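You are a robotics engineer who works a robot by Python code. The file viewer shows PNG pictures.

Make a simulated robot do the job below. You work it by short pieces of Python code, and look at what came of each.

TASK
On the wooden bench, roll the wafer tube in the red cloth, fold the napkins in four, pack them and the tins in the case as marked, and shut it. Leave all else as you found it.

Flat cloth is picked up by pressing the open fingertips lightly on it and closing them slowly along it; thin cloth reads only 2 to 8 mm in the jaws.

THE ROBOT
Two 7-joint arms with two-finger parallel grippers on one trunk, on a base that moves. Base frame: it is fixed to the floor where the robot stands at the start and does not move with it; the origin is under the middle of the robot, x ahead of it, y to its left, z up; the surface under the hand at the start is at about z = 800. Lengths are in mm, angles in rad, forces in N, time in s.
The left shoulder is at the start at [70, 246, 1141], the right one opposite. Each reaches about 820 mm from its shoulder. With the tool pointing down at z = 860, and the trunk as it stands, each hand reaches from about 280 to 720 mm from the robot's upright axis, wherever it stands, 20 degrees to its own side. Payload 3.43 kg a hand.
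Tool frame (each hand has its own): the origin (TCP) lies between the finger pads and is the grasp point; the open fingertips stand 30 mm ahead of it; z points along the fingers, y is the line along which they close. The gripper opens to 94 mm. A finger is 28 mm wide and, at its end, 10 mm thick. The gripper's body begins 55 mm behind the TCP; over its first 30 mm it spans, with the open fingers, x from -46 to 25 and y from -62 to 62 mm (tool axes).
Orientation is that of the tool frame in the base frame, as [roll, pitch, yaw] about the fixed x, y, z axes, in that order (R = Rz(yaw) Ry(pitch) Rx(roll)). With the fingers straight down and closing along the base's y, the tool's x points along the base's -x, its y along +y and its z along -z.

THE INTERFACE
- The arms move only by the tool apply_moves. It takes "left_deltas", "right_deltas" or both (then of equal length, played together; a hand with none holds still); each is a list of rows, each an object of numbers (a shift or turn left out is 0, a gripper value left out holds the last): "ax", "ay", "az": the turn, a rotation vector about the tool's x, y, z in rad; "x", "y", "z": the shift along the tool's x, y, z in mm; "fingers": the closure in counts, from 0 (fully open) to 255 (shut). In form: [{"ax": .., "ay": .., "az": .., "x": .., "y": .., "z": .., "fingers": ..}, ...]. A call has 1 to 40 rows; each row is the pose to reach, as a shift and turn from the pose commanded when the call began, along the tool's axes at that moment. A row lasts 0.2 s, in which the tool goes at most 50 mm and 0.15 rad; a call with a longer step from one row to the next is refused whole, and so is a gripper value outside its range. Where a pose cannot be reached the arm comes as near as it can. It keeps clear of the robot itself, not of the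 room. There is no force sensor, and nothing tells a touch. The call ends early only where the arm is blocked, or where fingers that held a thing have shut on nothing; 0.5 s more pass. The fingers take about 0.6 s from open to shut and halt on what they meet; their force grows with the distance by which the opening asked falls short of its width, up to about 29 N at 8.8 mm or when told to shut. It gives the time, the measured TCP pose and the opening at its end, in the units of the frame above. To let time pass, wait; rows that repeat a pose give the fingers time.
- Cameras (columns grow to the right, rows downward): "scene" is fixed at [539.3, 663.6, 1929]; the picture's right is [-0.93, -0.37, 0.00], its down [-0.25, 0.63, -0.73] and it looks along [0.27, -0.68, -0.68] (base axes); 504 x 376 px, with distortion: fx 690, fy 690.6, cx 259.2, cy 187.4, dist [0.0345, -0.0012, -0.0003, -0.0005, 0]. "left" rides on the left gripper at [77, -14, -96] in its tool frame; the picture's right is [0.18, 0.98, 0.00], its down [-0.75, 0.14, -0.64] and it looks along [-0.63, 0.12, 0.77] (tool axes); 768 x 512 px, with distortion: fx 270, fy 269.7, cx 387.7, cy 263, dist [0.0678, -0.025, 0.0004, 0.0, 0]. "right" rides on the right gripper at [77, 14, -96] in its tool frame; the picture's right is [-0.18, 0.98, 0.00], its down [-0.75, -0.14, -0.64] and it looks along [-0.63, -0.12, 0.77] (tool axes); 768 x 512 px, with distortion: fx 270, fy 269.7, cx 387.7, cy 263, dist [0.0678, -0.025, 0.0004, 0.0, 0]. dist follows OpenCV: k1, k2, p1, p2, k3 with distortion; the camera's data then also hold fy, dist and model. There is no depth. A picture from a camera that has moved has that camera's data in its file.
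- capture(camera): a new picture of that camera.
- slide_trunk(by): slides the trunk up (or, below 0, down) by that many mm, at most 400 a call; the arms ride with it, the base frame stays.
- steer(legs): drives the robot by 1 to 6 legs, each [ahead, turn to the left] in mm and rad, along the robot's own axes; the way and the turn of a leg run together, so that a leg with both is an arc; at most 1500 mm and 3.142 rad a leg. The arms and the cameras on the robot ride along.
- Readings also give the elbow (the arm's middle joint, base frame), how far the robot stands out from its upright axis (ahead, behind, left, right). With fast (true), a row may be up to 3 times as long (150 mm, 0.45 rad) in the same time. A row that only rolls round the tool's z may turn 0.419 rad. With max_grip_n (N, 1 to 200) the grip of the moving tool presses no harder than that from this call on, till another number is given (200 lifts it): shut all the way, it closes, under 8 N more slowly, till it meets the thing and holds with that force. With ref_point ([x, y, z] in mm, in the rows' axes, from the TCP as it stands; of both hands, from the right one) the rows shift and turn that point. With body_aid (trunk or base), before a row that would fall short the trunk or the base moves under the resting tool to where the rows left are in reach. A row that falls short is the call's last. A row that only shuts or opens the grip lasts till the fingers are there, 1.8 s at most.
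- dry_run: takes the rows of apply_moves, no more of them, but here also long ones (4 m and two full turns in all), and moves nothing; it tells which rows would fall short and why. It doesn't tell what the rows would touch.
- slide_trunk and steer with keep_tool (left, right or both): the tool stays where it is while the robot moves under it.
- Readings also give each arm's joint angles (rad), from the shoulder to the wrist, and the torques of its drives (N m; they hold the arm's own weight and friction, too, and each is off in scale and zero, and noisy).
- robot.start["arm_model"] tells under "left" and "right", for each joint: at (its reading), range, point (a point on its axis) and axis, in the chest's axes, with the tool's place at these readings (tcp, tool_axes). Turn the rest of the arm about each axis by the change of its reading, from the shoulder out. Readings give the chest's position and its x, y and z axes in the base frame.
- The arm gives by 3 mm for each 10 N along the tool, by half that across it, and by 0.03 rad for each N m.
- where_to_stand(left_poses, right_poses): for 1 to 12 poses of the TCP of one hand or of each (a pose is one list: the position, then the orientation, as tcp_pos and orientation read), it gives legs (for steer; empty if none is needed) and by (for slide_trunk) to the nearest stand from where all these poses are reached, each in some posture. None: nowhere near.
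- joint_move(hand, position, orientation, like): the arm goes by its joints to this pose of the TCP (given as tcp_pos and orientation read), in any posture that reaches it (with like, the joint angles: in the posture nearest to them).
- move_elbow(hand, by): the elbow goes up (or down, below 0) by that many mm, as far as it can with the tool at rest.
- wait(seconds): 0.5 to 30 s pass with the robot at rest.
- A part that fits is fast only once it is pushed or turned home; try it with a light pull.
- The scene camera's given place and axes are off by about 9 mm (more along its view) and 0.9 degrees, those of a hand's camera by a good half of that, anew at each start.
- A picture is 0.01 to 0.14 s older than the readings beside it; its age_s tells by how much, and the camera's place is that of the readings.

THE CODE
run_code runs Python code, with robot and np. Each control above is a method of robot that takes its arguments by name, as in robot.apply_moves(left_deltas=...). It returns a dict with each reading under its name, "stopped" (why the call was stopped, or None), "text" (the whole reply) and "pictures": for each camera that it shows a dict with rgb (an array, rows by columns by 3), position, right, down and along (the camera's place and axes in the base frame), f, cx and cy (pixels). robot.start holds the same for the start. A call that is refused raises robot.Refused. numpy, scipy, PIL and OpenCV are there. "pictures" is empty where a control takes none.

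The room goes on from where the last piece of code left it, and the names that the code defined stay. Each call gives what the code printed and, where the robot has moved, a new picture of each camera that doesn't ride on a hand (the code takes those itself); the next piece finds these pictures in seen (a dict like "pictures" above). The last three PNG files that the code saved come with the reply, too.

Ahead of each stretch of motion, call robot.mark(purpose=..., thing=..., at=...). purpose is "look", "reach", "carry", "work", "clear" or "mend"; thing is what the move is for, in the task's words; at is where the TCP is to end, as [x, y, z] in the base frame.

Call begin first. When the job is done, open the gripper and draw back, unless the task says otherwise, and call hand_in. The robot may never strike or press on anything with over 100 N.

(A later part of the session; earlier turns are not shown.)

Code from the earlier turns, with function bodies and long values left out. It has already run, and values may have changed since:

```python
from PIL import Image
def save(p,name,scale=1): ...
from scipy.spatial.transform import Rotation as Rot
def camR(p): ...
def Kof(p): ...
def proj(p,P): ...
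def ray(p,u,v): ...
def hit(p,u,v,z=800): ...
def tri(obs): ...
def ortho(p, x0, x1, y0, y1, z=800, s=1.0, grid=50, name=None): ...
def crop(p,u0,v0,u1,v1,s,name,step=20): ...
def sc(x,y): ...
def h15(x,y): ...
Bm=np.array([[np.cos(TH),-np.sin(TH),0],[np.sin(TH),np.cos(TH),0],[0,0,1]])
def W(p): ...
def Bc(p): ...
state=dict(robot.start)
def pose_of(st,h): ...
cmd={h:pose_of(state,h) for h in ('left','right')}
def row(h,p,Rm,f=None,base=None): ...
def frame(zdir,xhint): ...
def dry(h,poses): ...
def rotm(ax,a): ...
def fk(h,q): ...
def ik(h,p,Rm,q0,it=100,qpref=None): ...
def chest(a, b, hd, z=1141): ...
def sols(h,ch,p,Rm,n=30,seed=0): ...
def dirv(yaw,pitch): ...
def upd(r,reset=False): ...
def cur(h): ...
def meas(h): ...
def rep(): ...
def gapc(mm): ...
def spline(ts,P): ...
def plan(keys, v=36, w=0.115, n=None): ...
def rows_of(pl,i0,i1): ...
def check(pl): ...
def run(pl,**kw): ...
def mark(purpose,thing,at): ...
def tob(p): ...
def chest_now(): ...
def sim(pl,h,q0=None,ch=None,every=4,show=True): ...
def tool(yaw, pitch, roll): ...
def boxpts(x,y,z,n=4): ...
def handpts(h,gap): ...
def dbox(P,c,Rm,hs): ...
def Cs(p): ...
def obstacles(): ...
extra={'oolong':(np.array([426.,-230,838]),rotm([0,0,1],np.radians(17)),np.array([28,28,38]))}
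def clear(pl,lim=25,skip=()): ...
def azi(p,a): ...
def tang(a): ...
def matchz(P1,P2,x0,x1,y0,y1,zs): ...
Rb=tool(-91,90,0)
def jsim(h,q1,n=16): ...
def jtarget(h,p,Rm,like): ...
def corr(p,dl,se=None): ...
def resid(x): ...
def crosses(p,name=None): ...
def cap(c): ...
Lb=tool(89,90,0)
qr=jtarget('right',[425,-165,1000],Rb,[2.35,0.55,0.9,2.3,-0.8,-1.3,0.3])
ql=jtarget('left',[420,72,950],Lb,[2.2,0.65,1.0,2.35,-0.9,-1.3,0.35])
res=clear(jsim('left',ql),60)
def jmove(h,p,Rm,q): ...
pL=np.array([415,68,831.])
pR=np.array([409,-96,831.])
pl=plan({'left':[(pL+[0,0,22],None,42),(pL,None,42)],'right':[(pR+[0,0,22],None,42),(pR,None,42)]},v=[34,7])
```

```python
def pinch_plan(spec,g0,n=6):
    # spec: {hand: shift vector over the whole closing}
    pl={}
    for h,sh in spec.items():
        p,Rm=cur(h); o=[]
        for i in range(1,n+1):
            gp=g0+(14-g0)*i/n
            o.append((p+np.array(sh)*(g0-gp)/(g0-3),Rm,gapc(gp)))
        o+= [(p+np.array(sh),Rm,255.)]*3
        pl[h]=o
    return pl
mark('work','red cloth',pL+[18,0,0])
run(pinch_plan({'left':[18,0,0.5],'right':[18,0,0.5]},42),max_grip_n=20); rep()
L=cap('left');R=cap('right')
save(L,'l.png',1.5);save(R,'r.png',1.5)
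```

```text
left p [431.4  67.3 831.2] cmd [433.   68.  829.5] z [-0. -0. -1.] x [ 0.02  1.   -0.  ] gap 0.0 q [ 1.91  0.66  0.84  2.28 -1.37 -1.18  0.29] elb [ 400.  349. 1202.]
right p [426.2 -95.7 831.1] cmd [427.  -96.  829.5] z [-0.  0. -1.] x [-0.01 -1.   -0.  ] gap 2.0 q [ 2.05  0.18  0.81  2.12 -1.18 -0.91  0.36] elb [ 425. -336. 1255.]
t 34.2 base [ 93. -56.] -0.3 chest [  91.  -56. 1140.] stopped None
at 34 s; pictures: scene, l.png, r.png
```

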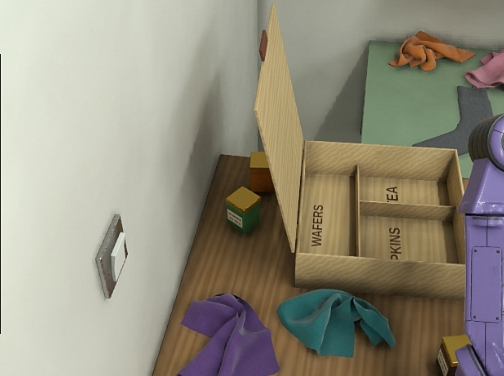

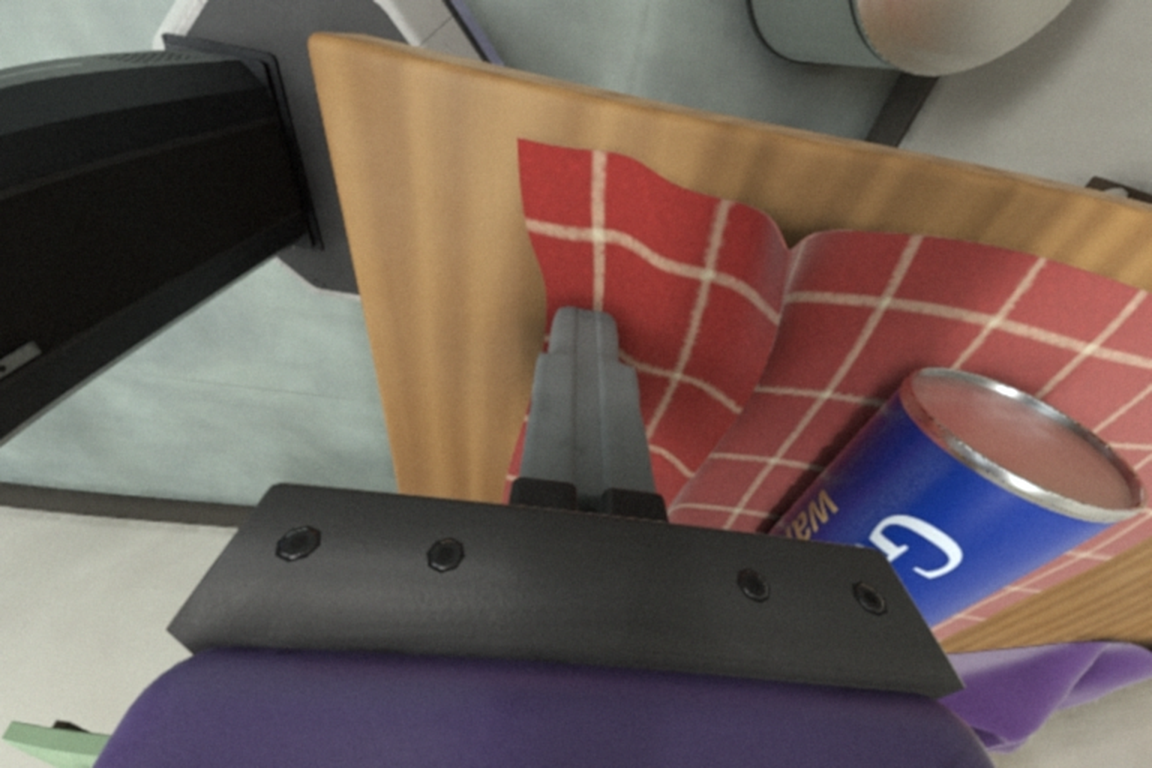

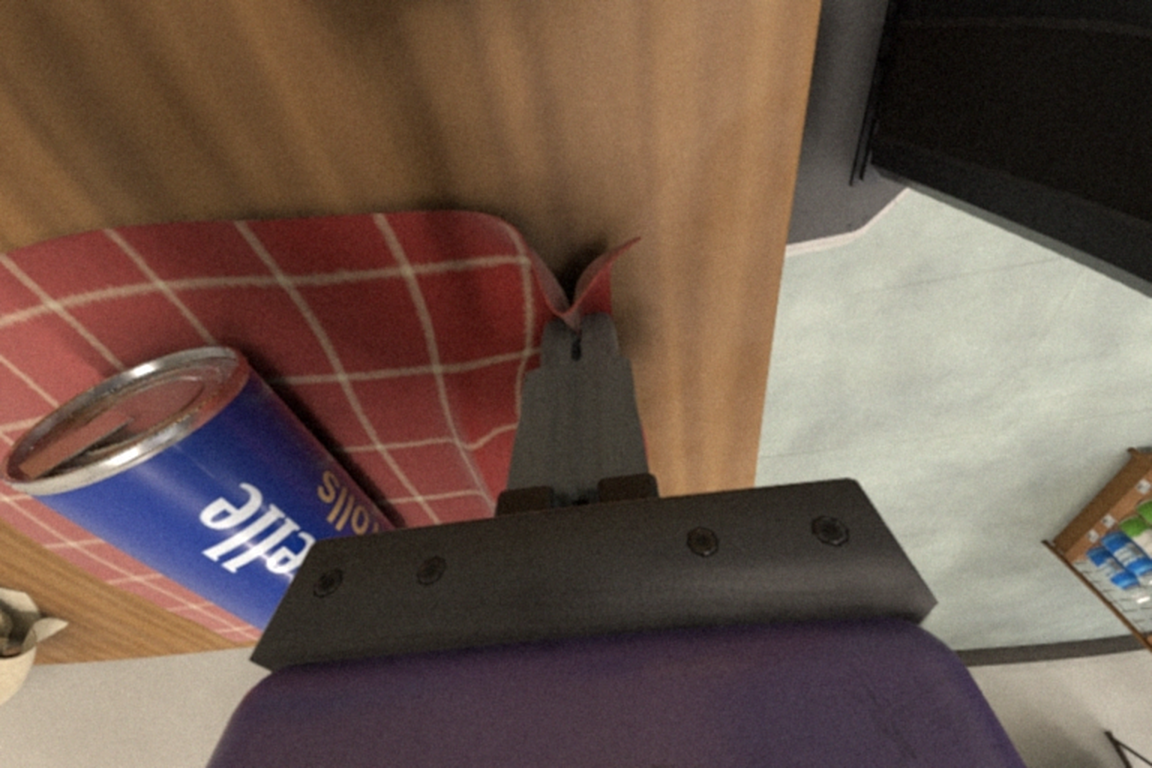

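```python
print(state['left_orientation'],state['right_orientation'])
mark('mend','red cloth',[420,68,828])
run(plan({'left':[([399,68,829.8],None),([403,68,838],None),([419,68,838],None,50),([420,68,827.5],None,50)]},v=[10,8,12,6],n=[0,1,3,0]),max_grip_n=20); rep(); print(state['left_orientation'])
L=cap('left');save(L,'l.png',1.5)
```

```text
[-3.14, 0.003, 1.777] [3.138, 0.002, -1.358]
left p [419.2  68.4 831. ] cmd [420.   68.  827.5] z [ 0. -0. -1.] x [ 0.02  1.   -0.  ] gap 49.9 q [ 1.9   0.67  0.84  2.31 -1.41 -1.19  0.33] elb [ 399.  351. 1201.]
right p [426.4 -95.9 831.1] cmd [427.  -96.  829.5] z [-0.  0. -1.] x [-0.01 -1.   -0.  ] gap 2.0 q [ 2.05  0.18  0.8   2.12 -1.19 -0.91  0.36] elb [ 426. -336. 1256.]
t 36.8 base [ 93. -56.] -0.3 chest [  91.  -56. 1142.] stopped None
[-3.142, 0.002, 1.778]
at 37 s; pictures: scene, l.png
```

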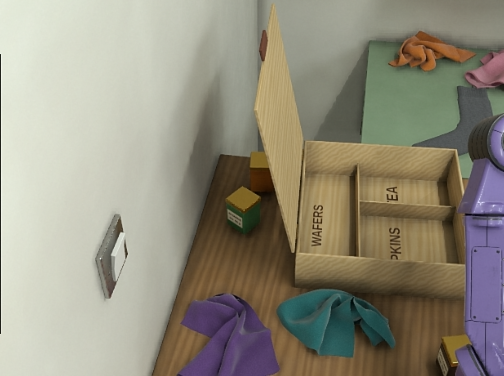

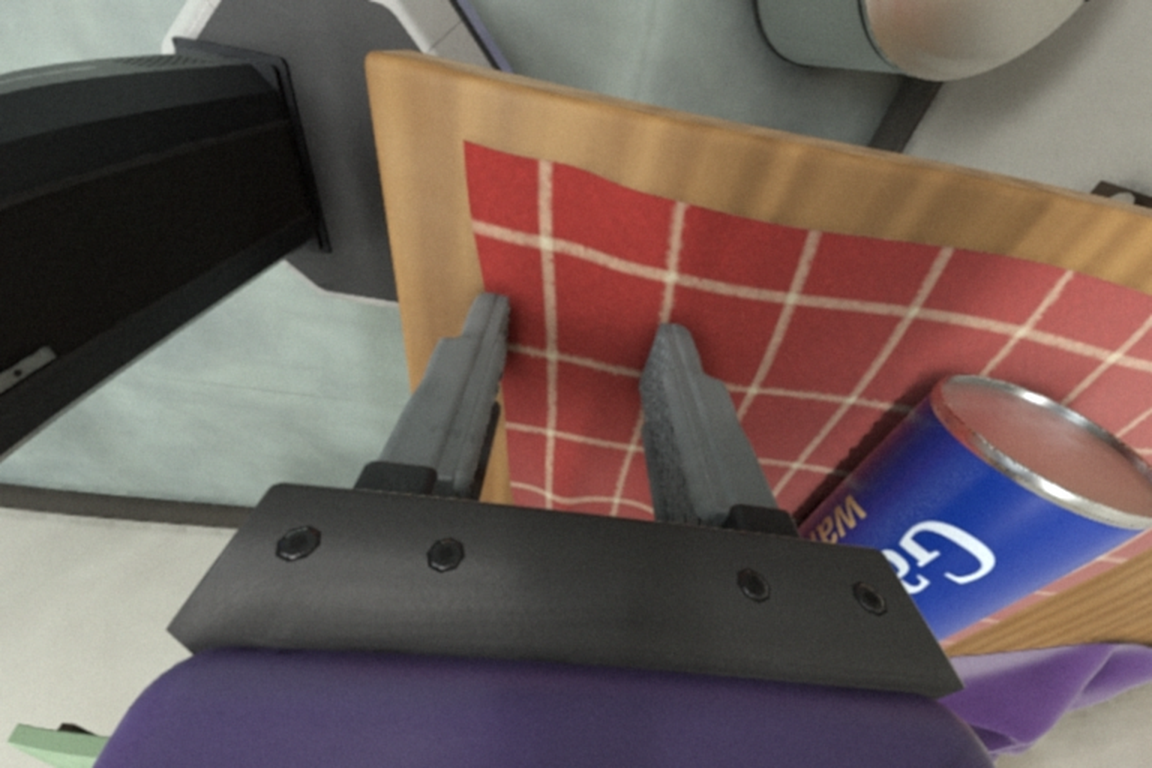

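```python
mark('mend','red cloth',[430,68,829])
run(pinch_plan({'left':[10,0,1.0]},50,n=8),max_grip_n=20); rep()
L=cap('left');save(L,'l.png',1.5)
```

```text
left p [429.5  67.8 831.1] cmd [430.   68.  828.5] z [-0. -0. -1.] x [ 0.02  1.   -0.  ] gap 2.0 q [ 1.9   0.67  0.84  2.28 -1.38 -1.19  0.3 ] elb [ 400.  350. 1201.]
right p [426.4 -95.9 831.1] cmd [427.  -96.  829.5] z [-0.  0. -1.] x [-0.01 -1.   -0.  ] gap 2.0 q [ 2.05  0.18  0.8   2.12 -1.19 -0.91  0.36] elb [ 426. -336. 1256.]
t 39.4 base [ 93. -56.] -0.3 chest [  91.  -56. 1142.] stopped None
at 39 s; pictures: scene, l.png
```

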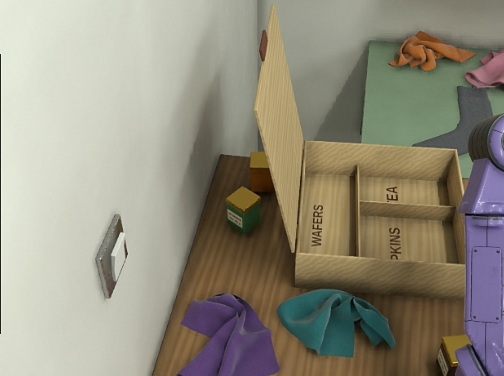

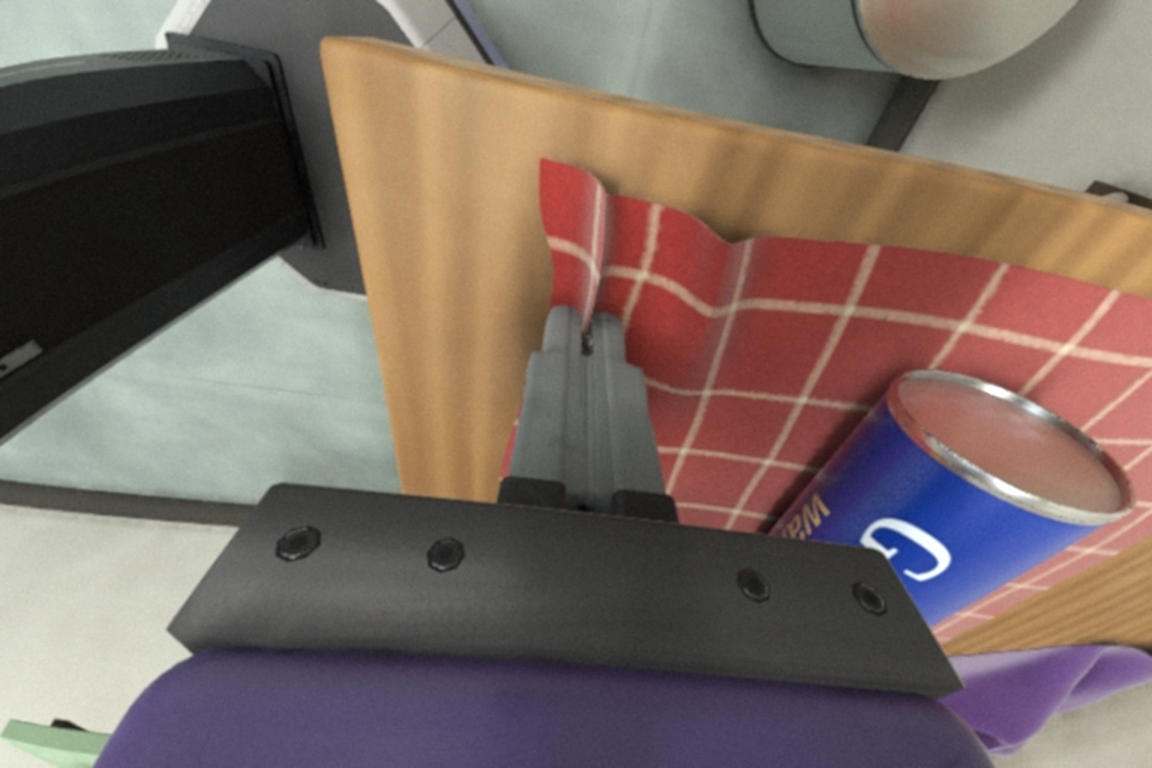

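```python
def tiltb(Rm,deg): return rotm([0,1,0],np.radians(deg))@Rm   # + : fingers point back toward the robot
tips=[((438,842),0),((478,892),4),((535,915),12),((587,897),22),((613,867),30)]
keys={}
for h,R_,b0,b1,da in (('left',Lb,68,62,1),('right',Rb,-96,-101,-2)):
    ks=[]
    for i,((a,z),t) in enumerate(tips):
        Q=tiltb(R_,t); b=b0+(b1-b0)*(i+1)/len(tips)
        ks.append((np.array([a+da,b,z])-Q[:,2]*30,Q))
    keys[h]=ks
pl=plan(keys,v=[16,24,24,20,11]); clear(pl,30)
if check(pl):
    mark('work','red cloth',keys['left'][-1][0]); run(pl,max_grip_n=20); rep()
    L=cap('left');R=cap('right')
    save(L,'l.png',1.5);save(R,'r.png',1.5)
```

```text
clear {('left', 'fing', 'bench'): (8.9, 0), ('left', 'fing', 'tube'): (9.4, 16), ('right', 'fing', 'bench'): (9.6, 0), ('right', 'fing', 'tube'): (7.7, 16), 'hands': (51, 16)}
17 rows: every row is in reach
left p [629.1  62.1 892.6] cmd [629.  62. 893.] z [-0.49 -0.   -0.87] x [ 0.01  1.   -0.01] gap 2.1 q [ 1.71  0.23  0.99  0.98 -0.17 -2.   -0.33] elb [ 451.  228. 1164.]
right p [ 626.3 -100.5  892.5] cmd [ 626. -101.  893.] z [-0.5  -0.   -0.86] x [-0.01 -1.    0.01] gap 2.0 q [ 1.66 -0.02  0.96  0.75 -0.04 -2.06 -0.25] elb [ 450. -274. 1151.]
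t 43.3 base [ 93. -56.] -0.3 chest [  92.  -56. 1142.] stopped None
at 43 s; pictures: scene, l.png, r.png
```

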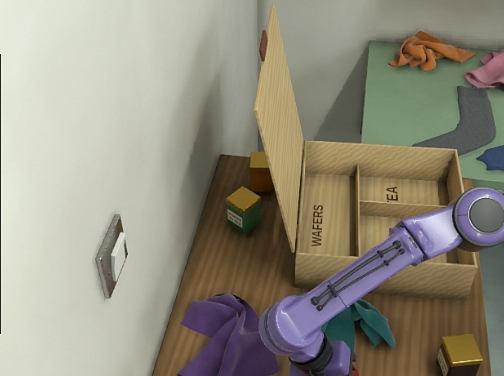

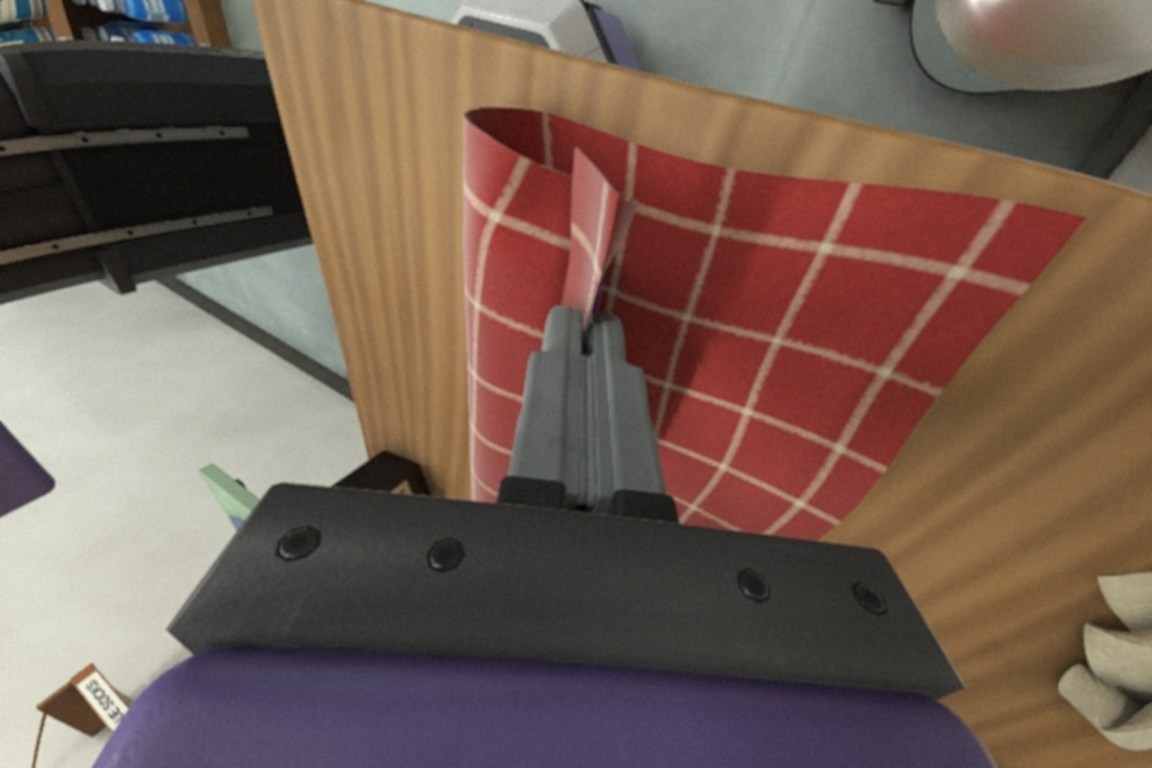

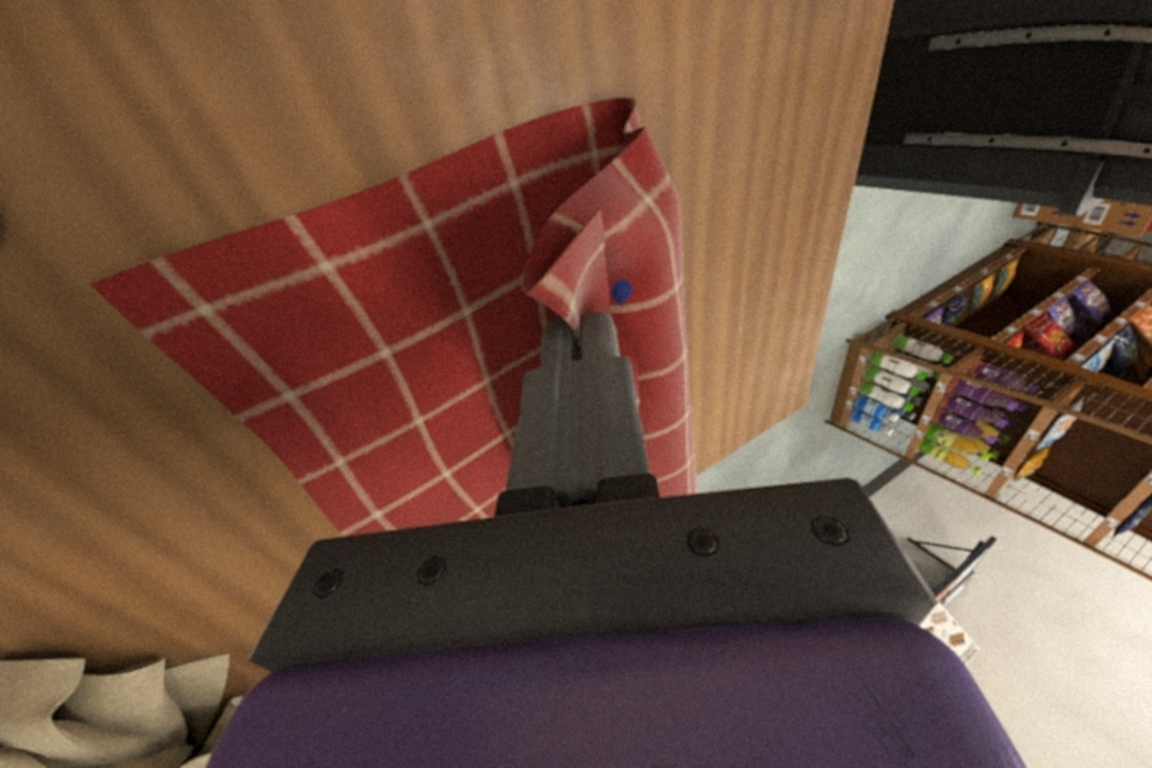

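```python
def tube_a(p,px,zc,Rr,side):
    r_=ray(p,*h15(*px)); o=p['position']; dv=np.array([r_[0],r_[2]]);dv/=np.linalg.norm(dv)
    a=o[0]+(zc-o[2])*dv[0]/dv[1]; return a+side*Rr/abs(dv[1])
print([round(tube_a(L,a,832.5,32.5,1),1) for a in [(466,250),(468,350),(471,490)]],[round(tube_a(R,a,832.5,32.5,1),1) for a in [(683,260),(688,350),(694,480)]])
print(hit(L,*h15(1086,217),801.3),hit(R,*h15(92,285),801.3))
```

```text
[np.float64(576.1), np.float64(576.2), np.float64(577.8)] [np.float64(575.2), np.float64(574.3), np.float64(574.2)]
[732.26 126.01 801.3 ] [ 738.67 -154.56  801.3 ]
at 43 s; pictures: none, as the robot has not moved
```

```python
keys={}
for h,R_,b,da in (('left',Lb,62,1),('right',Rb,-101,-1)):
    Q=tiltb(R_,30); zt=Q[:,2]; cl_=np.array([np.cos(np.radians(30)),0,-0.5])
    t0=np.array([619+da,b,860.])
    keys[h]=[(t0-zt*30,Q,None),(t0+cl_*9-zt*30,Q,22),(t0+cl_*11-zt*(30+38),tiltb(R_,24),24),([590,b,950],tiltb(R_,8),24)]
pl=plan(keys,v=[6,8,14,22],n=[1,2,0,0])
for h in pl:   # open in one step, not by small ones
    pl[h]=[(p,Q,(f if f==255 else min(f,gapc(22)))) for p,Q,f in pl[h]]
clear(pl,30)
if check(pl):
    mark('clear','red cloth',[590,62,950]); run(pl); rep()
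    L=cap('left');R=cap('right')
    save(L,'l.png',1.5);save(R,'r.png',1.5)
```

```text
clear {('left', 'fing', 'tube'): (6.7, 2), ('right', 'fing', 'tube'): (5.0, 2), 'hands': (51, 7)}
11 rows: every row is in reach
left p [589.7  61.9 950.3] cmd [590.  62. 950.] z [-0.14 -0.   -0.99] x [ 0.02  1.   -0.  ] gap 25.1 q [ 2.02  0.51  1.    1.65 -0.61 -1.56 -0.2 ] elb [ 411.  307. 1241.]
right p [ 590.4 -101.   949.6] cmd [ 590. -101.  950.] z [-0.14 -0.   -0.99] x [-0.02 -1.    0.  ] gap 25.0 q [ 2.05  0.23  0.94  1.49 -0.47 -1.48 -0.18] elb [ 424. -347. 1258.]
t 46.9 base [ 93. -56.] -0.3 chest [  93.  -56. 1141.] stopped None
at 47 s; pictures: scene, l.png, r.png
```

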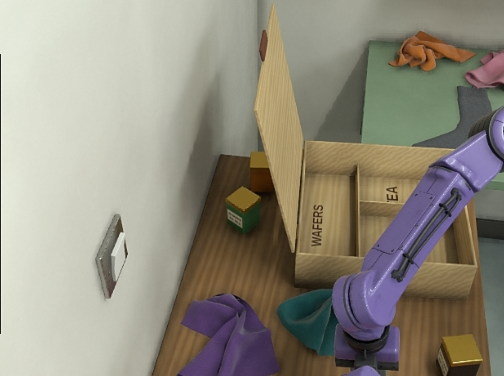

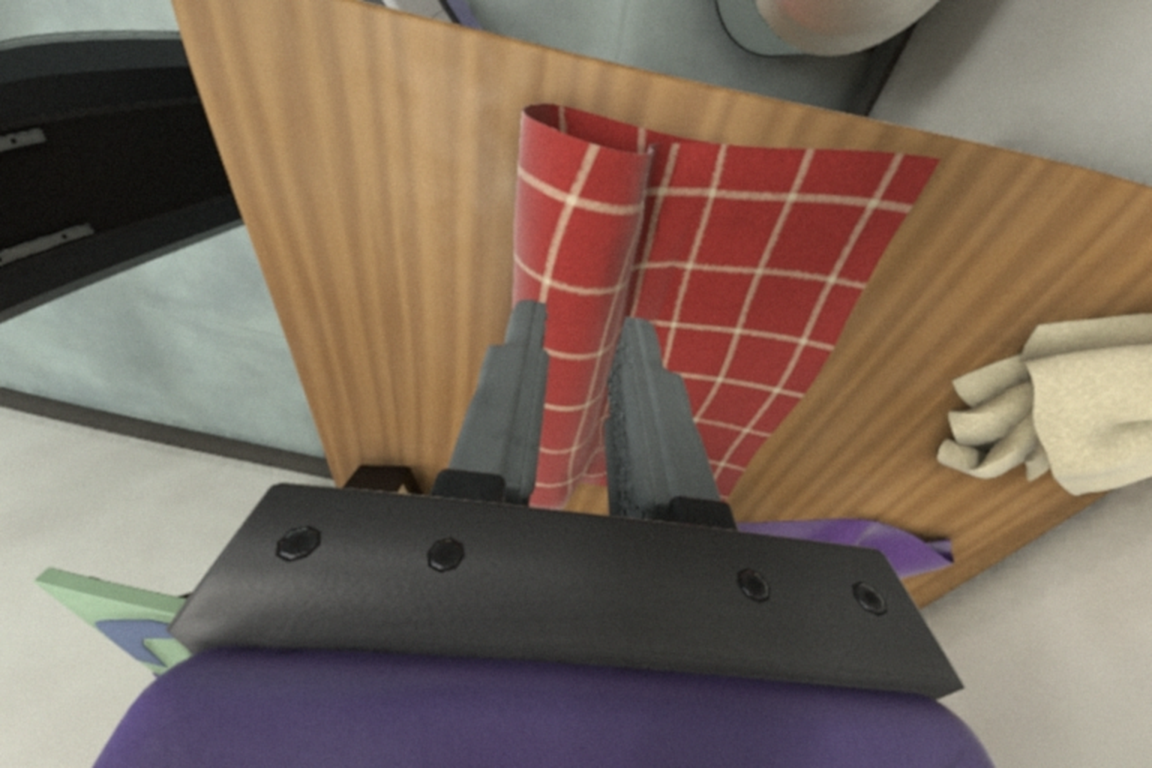

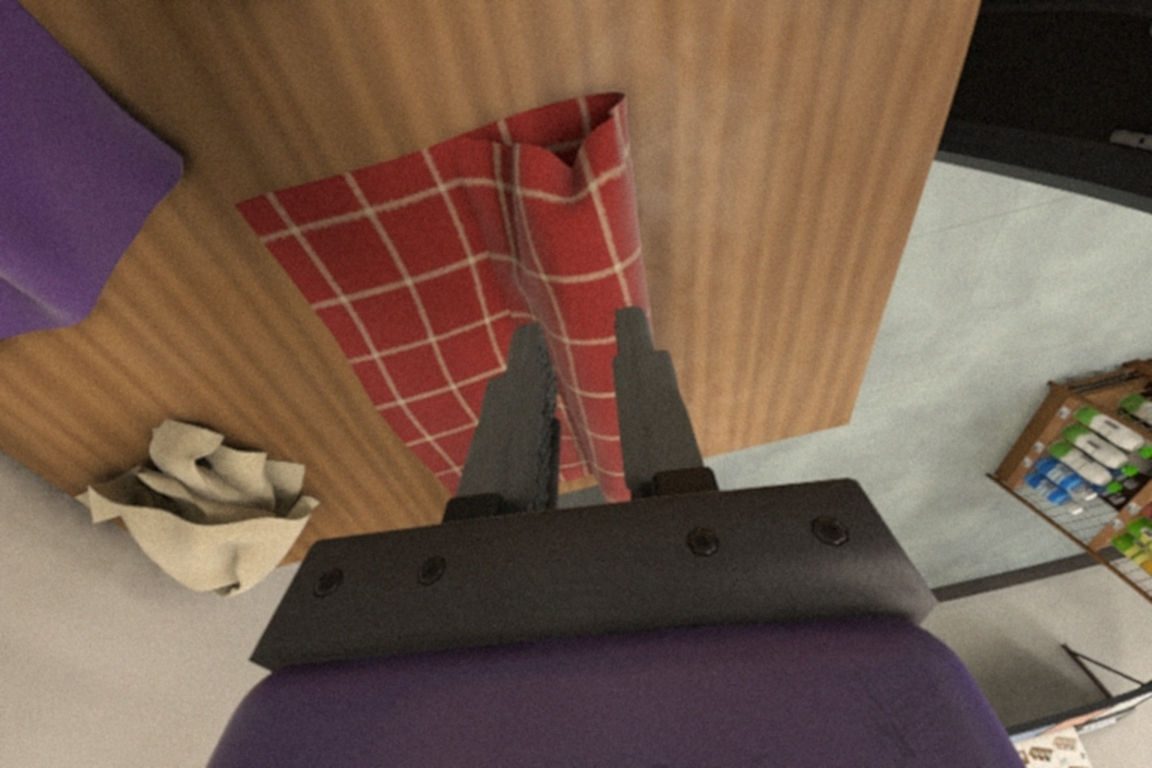

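```python
crop(L,320,50,520,240,5.5,'l.png');crop(R,260,50,460,240,5.5,'r.png')
M=Image.new('RGB',(1400,600)); M.paste(ortho(L,480,780,-200,150,z=801.3,s=2),(0,0)); M.paste(ortho(R,480,780,-200,150,z=801.3,s=2),(700,0)); M.save('m.png')
print([round(tube_a(L,a,832.5,32.5,1),1) for a in [(514,230),(513,280)]],[round(tube_a(R,a,832.5,32.5,1),1) for a in [(640,250),(646,295)]])
```

```text
[np.float64(571.9), np.float64(572.9)] [np.float64(574.7), np.float64(574.1)]
at 47 s; pictures: l.png, r.png, m.png
```

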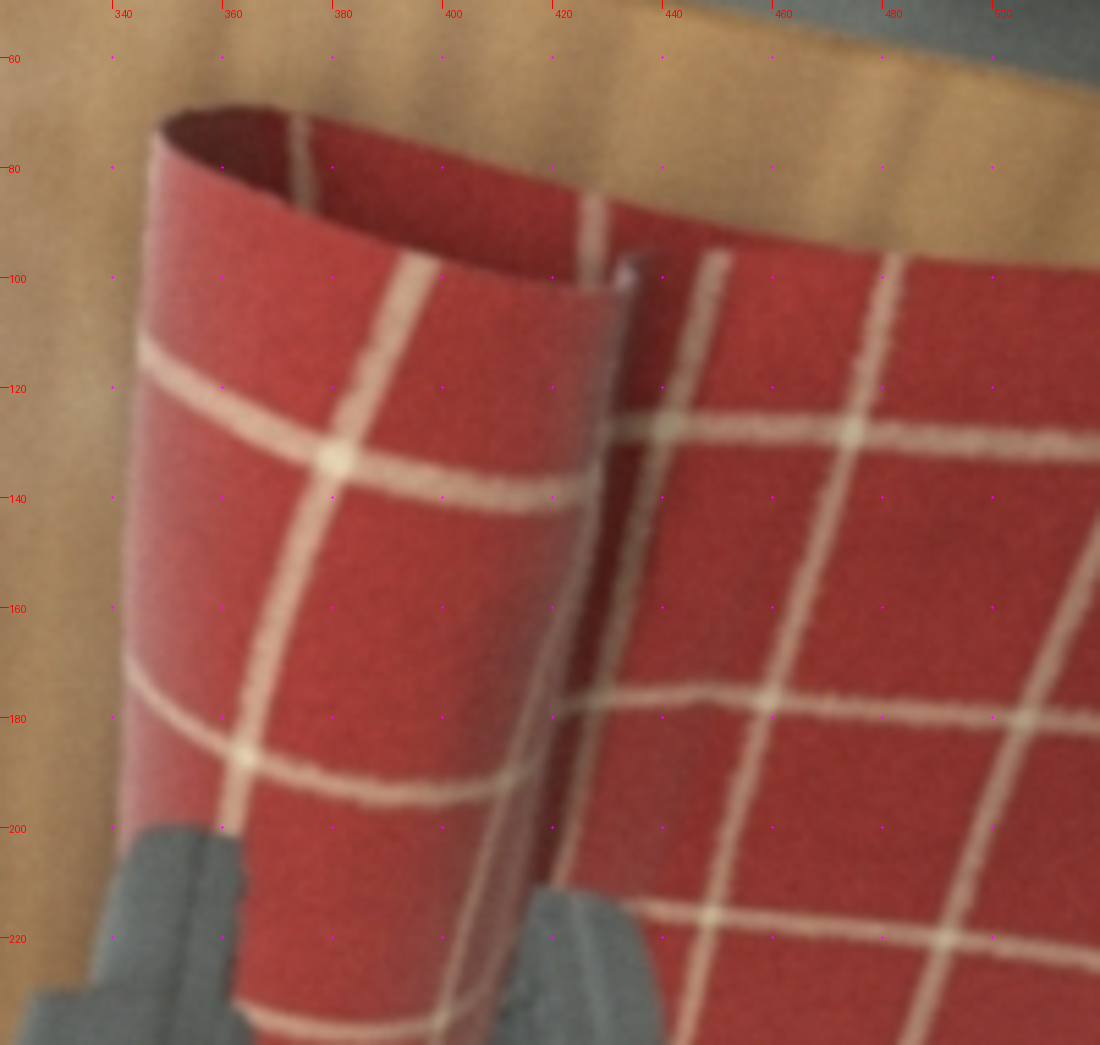

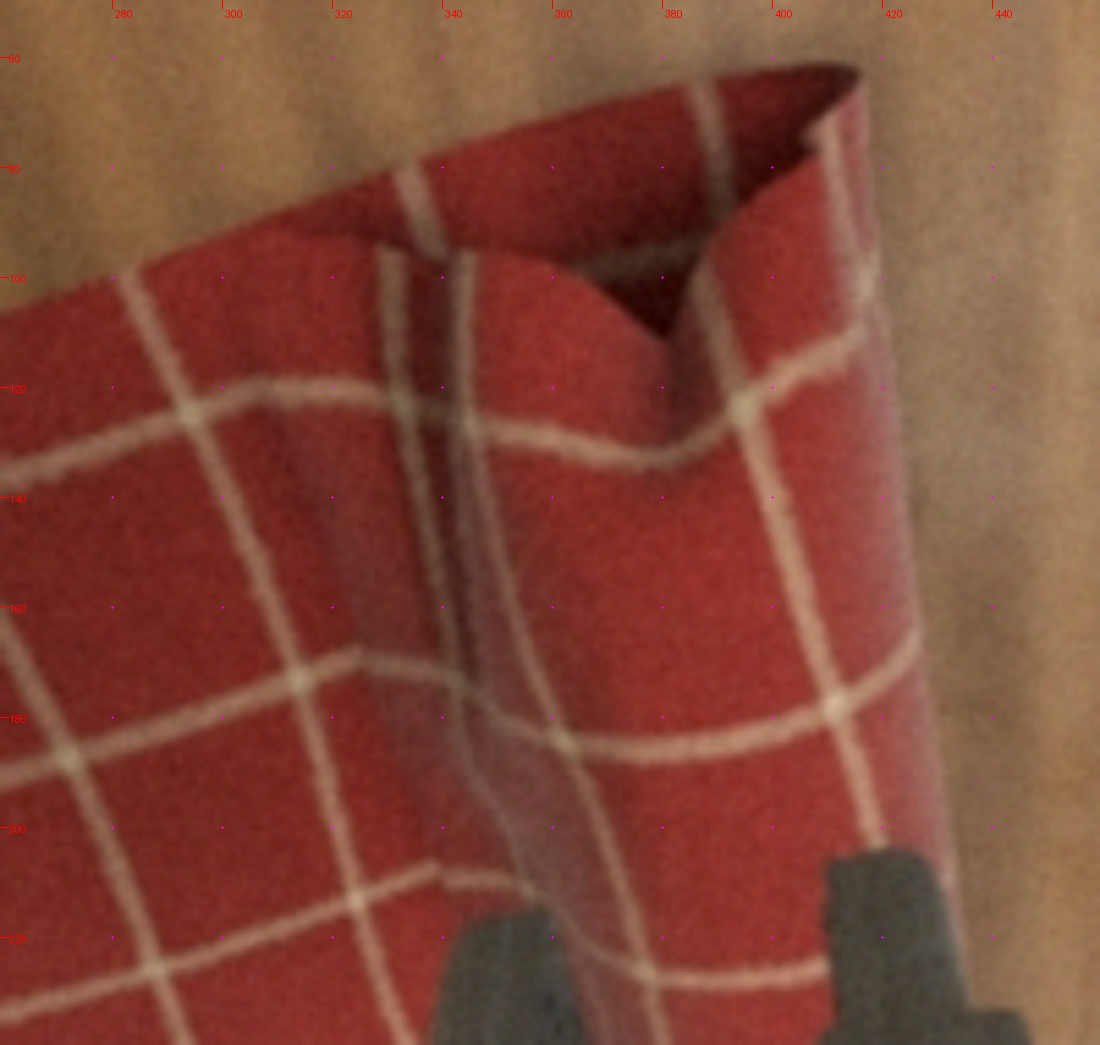

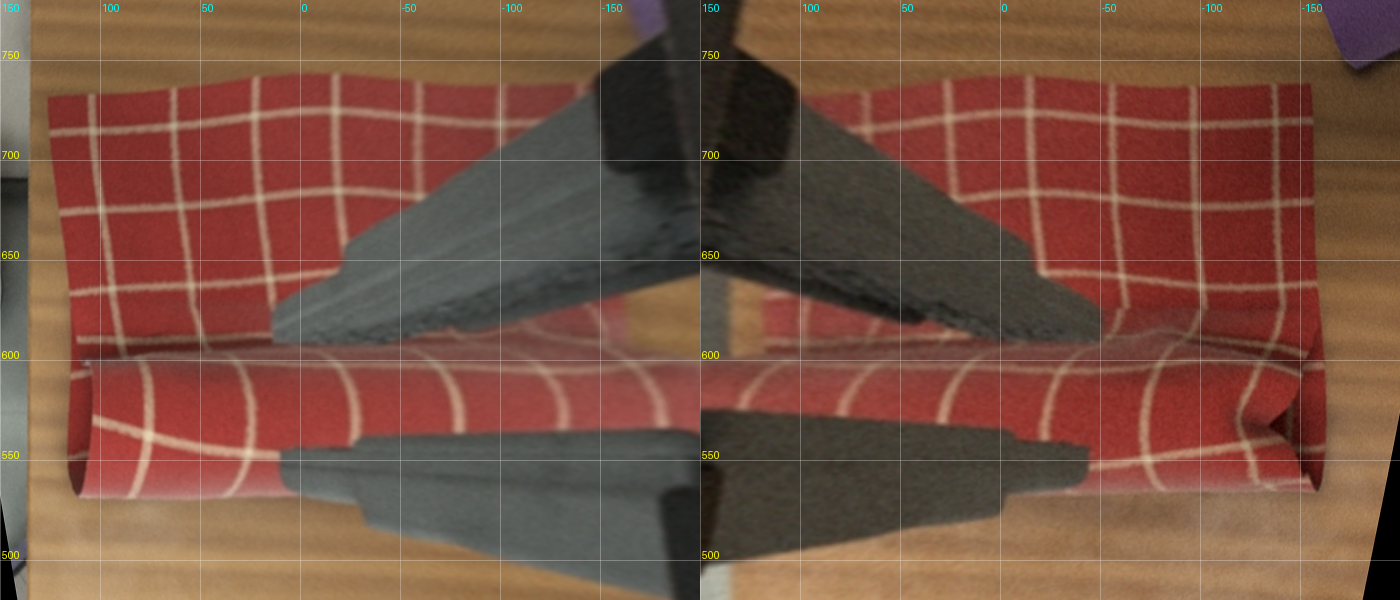

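```python
def stroke(a0,zc,Rc,ph0,ph1,tau,press=1.5,Rr=32.5,w=15.,step=11):
    t=np.radians(tau); ex=np.array([np.cos(t),0,np.sin(t)]); o=[]
    # s: rolled arc length
    s1=Rr*np.radians(-tau-ph0); s2=s1+w; s3=s2+Rr*np.radians(ph1+tau)
    n=int(np.ceil(2*s3/step))
    for s in np.linspace(0,s3,n+1):
        if s<s1: ph=np.radians(ph0)+s/Rr; off=w/2
        elif s<s2: ph=-t; off=w/2-(s-s1)
        else: ph=-t+(s-s2)/Rr; off=-w/2
        c=np.array([a0+s,0,zc])+(Rc-press)*np.array([np.sin(ph),0,np.cos(ph)])
        o.append(c-ex*off)
    return np.array(o),s3
def stroke_plan(a0s,zc,Rc,ph0,ph1,tau,bs,press=1.5,pre=None):
    keys={};rest={}
    for h,R_ in (('left',Lb),('right',Rb)):
        Q=tiltb(R_,-tau); T,s3=stroke(a0s[h],zc,Rc,ph0,ph1,tau,press); P=T+[0,bs[h],0]-Q[:,2]*30
        nrm=np.array([np.sin(np.radians(ph0)),0,np.cos(np.radians(ph0))])
        keys[h]=([(np.array([k[0],bs[h],k[1]]),Q,0) for k in pre] if pre else [])+[(P[0]+nrm*16+[0,0,8],Q,0),(P[0],Q,0)]; rest[h]=[(p,Q,255.) for p in P[1:]]
    pl=plan(keys,v=[30]*(len(keys['left'])-1)+[8])
    for h in pl: pl[h]=[(p,Q,255.) for p,Q,f in pl[h]]+rest[h]
    print('rolls',round(s3,1)); return pl
bs={'left':56,'right':-98}
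pl=stroke_plan({'left':573,'right':574},833.3,32.3,-48,48,15,bs)
print(np.array([k[0] for k in pl['left']]).round(1)[:, [0,2]].T)
extra.pop('tube',None); clear(pl,30)
if check(pl):
    mark('work','wafer tube in the red cloth',pl['left'][-1][0])
    n=len(pl['left']); cut=n-8
    run({h:o[:cut] for h,o in pl.items()}); rep()
    L=cap('left');R=cap('right')
    save(L,'l.png',1.5);save(R,'r.png',1.5)
```

```text
rolls 69.5
[[575.8 553.3 532.4 523.2 526.1 531.6 535.1 544.1 553.7 563.6 574.  584.5 595.  605.3 615.7 626.1 636.3 646.3 655.8 664.8]
 [940.8 926.4 911.2 899.7 891.5 884.7 880.9 884.4 887.2 889.3 890.8 892.2 893.5 894.7 895.  894.5 893.2 891.1 888.3 884.8]]
clear {'hands': (42, 3)}
20 rows: every row is in reach
left p [585.   55.7 892.1] cmd [584.5  56.  892.2] z [ 0.26  0.   -0.97] x [0.02 1.   0.01] gap 0.0 q [ 2.02  0.56  0.89  1.95 -1.32 -1.15  0.09] elb [ 406.  321. 1236.]
right p [585.5 -98.1 891.8] cmd [585.5 -98.  892.2] z [ 0.26 -0.   -0.97] x [-0.01 -1.    0.  ] gap 0.0 q [ 2.14  0.18  0.78  1.81 -1.13 -0.94  0.11] elb [ 414. -335. 1280.]
t 49.8 base [ 93. -56.] -0.3 chest [  92.  -56. 1141.] stopped None
at 50 s; pictures: scene, l.png, r.png
```

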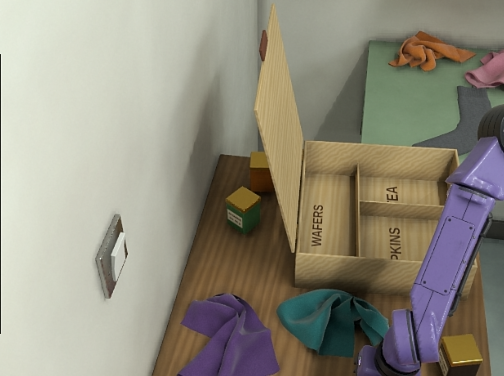

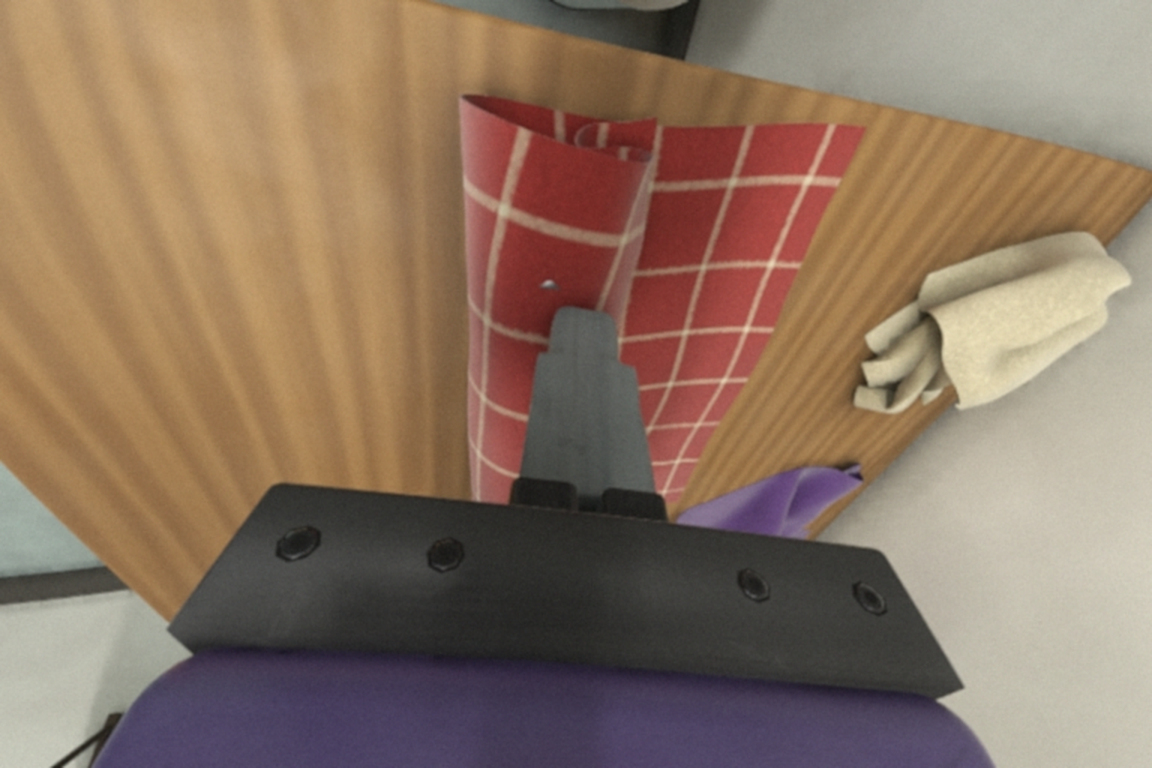

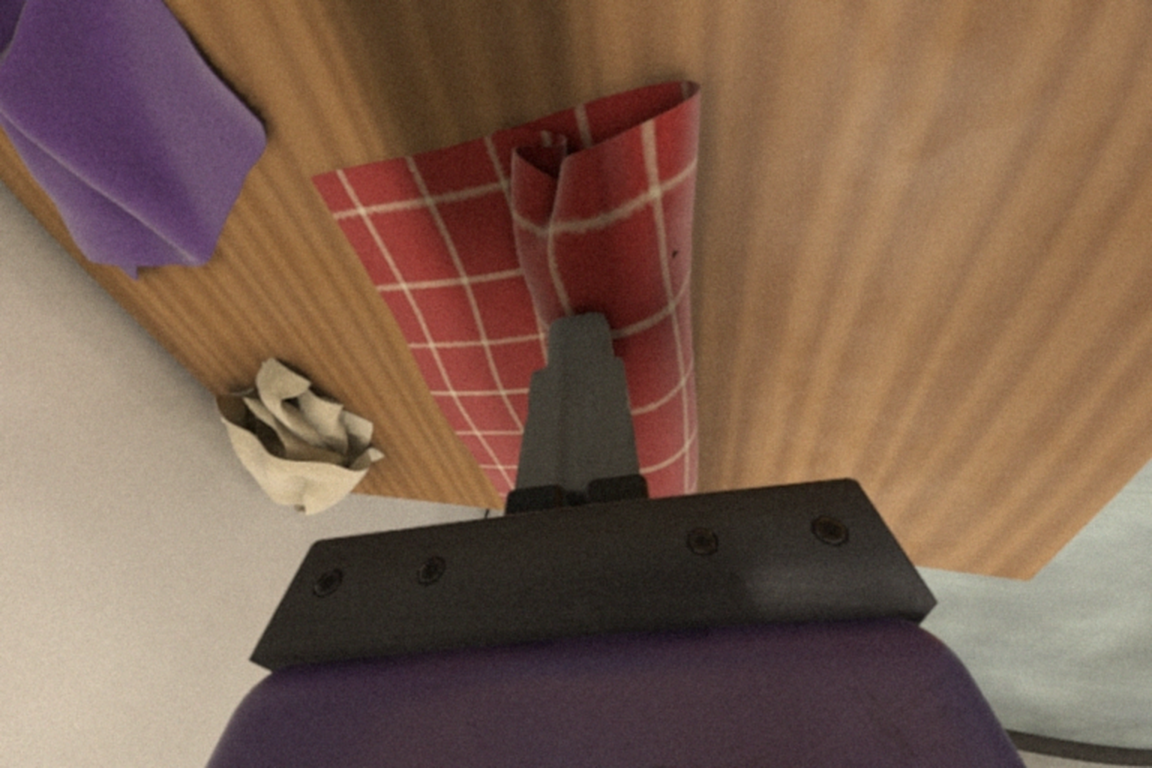

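```python
print('rear',[round(tube_a(L,a,832.5,32.5,1),1) for a in [(467,300),(469,400),(472,490)]],[round(tube_a(R,a,832.5,32.5,1),1) for a in [(692,280),(695,380),(698,480)]])
print('front',[round(tube_a(L,a,832.5,32.5,-1),1) for a in [(633,280),(626,320)]],[round(tube_a(R,a,832.5,32.5,-1),1) for a in [(524,280),(536,320)]])
print(hit(L,*h15(866,127),801.3),hit(R,*h15(312,178),801.3))
print(state['left_joint torques'],state['right_joint torques'])
```

```text
rear [np.float64(588.9), np.float64(588.9), np.float64(590.0)] [np.float64(587.9), np.float64(587.6), np.float64(587.7)]
front [np.float64(587.4), np.float64(588.9)] [np.float64(588.7), np.float64(588.9)]
[731.85 125.94 801.3 ] [ 737.62 -155.18  801.3 ]
[12.6, -0.87, 6.8, -2.37, -0.13, 0.13, -0.1] [15.57, 1.86, 4.53, -4.06, -0.04, -0.16, -0.01]
at 50 s; pictures: none, as the robot has not moved
```

```python
tau=15; ex=np.array([np.cos(np.radians(tau)),0,np.sin(np.radians(tau))])
pl={}
for h,R_ in (('left',Lb),('right',Rb)):
    Q=tiltb(R_,-tau); o=[]
    for ph in np.radians(np.linspace(-6,48,7)):
        c=np.array([588.5+31.5*(ph+np.radians(6)),bs[h],831])+(31-2.0)*np.array([np.sin(ph),0,np.cos(ph)])
        o.append((c+ex*7.5-Q[:,2]*30,Q,255.))
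    pl[h]=o
mark('work','wafer tube in the red cloth',pl['left'][-1][0]); run(pl); rep()
p1={h:cur(h)[0] for h in pl}
pl=plan({h:[(p1[h]+[4,0,14],None),(p1[h]+[-25,0,32],None),([575,bs[h],912],None)] for h in p1},v=[14,30,30]); run(pl)
L=cap('left');R=cap('right'); save(L,'l.png',1.5);save(R,'r.png',1.5)
```

```text
left p [639.4  56.1 882.4] cmd [639.2  56.  881.3] z [ 0.26  0.   -0.97] x [0.02 1.   0.  ] gap 0.0 q [ 1.93  0.49  0.93  1.72 -1.27 -1.14 -0.07] elb [ 421.  303. 1217.]
right p [638.6 -97.7 881.4] cmd [639.2 -98.  881.3] z [ 0.26 -0.   -0.97] x [-0.01 -1.    0.  ] gap 0.0 q [ 2.03  0.14  0.78  1.58 -1.06 -0.97 -0.05] elb [ 429. -326. 1250.]
t 51.8 base [ 93. -56.] -0.3 chest [  92.  -56. 1140.] stopped None
at 54 s; pictures: scene, l.png, r.png
```

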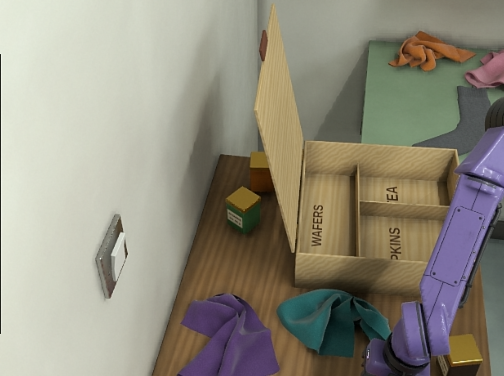

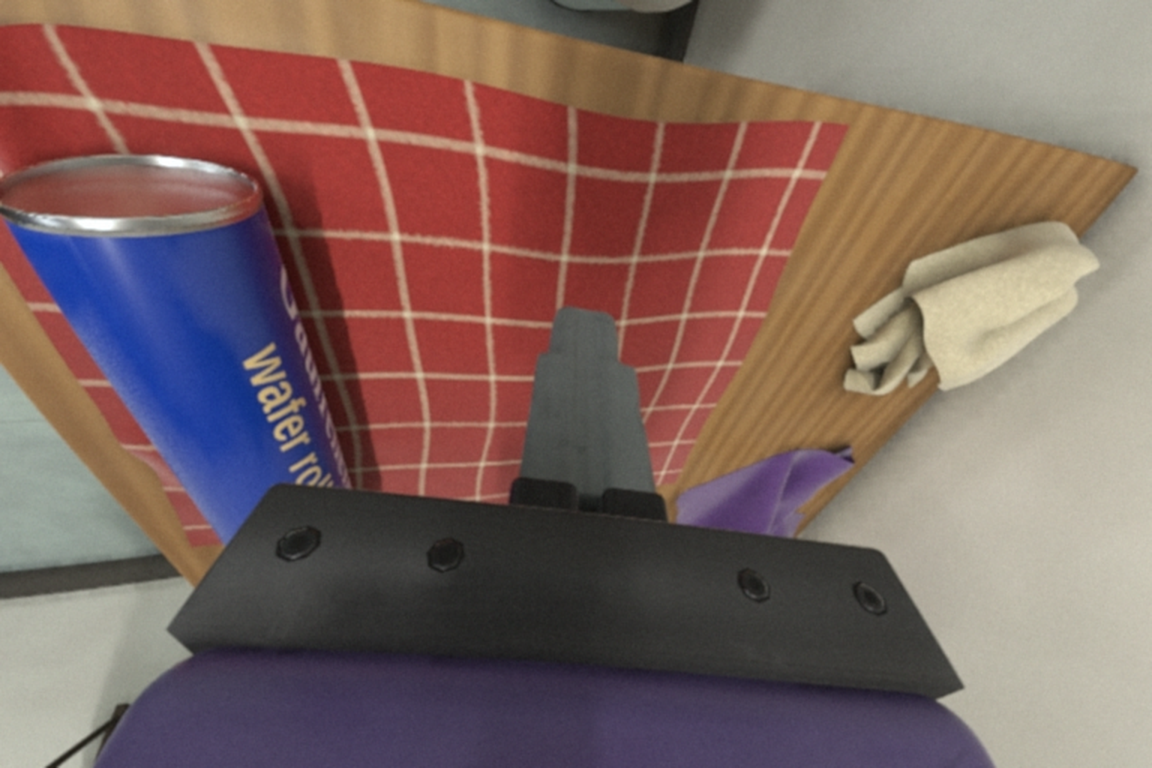

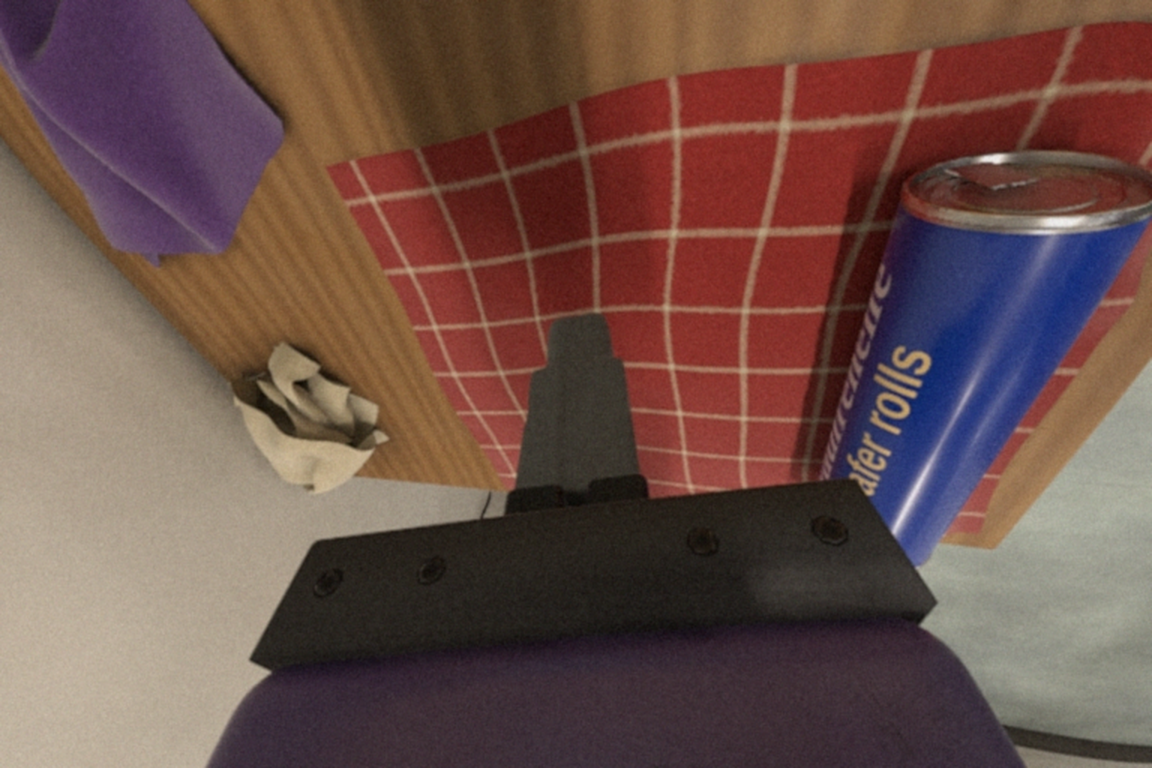

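```python
Lp=L
L=cap('left');R=cap('right'); save(L,'l.png',1.5);save(R,'r.png',1.5)
print([round(tube_a(Lp,a,831.5,31,-1),1) for a in [(275,250),(310,360),(348,480)]],[round(tube_a(Lp,a,831.5,31,1),1) for a in [(50,300),(120,400),(220,535)]])
print(np.abs(L['rgb'].astype(int)-Lp['rgb']).mean())
M=Image.new('RGB',(1400,900)); M.paste(ortho(L,330,780,-200,150,z=801.3,s=2),(0,0)); M.paste(ortho(R,330,780,-200,150,z=801.3,s=2),(700,0)); M.save('m.png')
```

```text
[np.float64(449.4), np.float64(449.0), np.float64(449.0)] [np.float64(451.2), np.float64(451.2), np.float64(452.3)]
10.018619113498264
at 55 s; pictures: l.png, r.png, m.png
```

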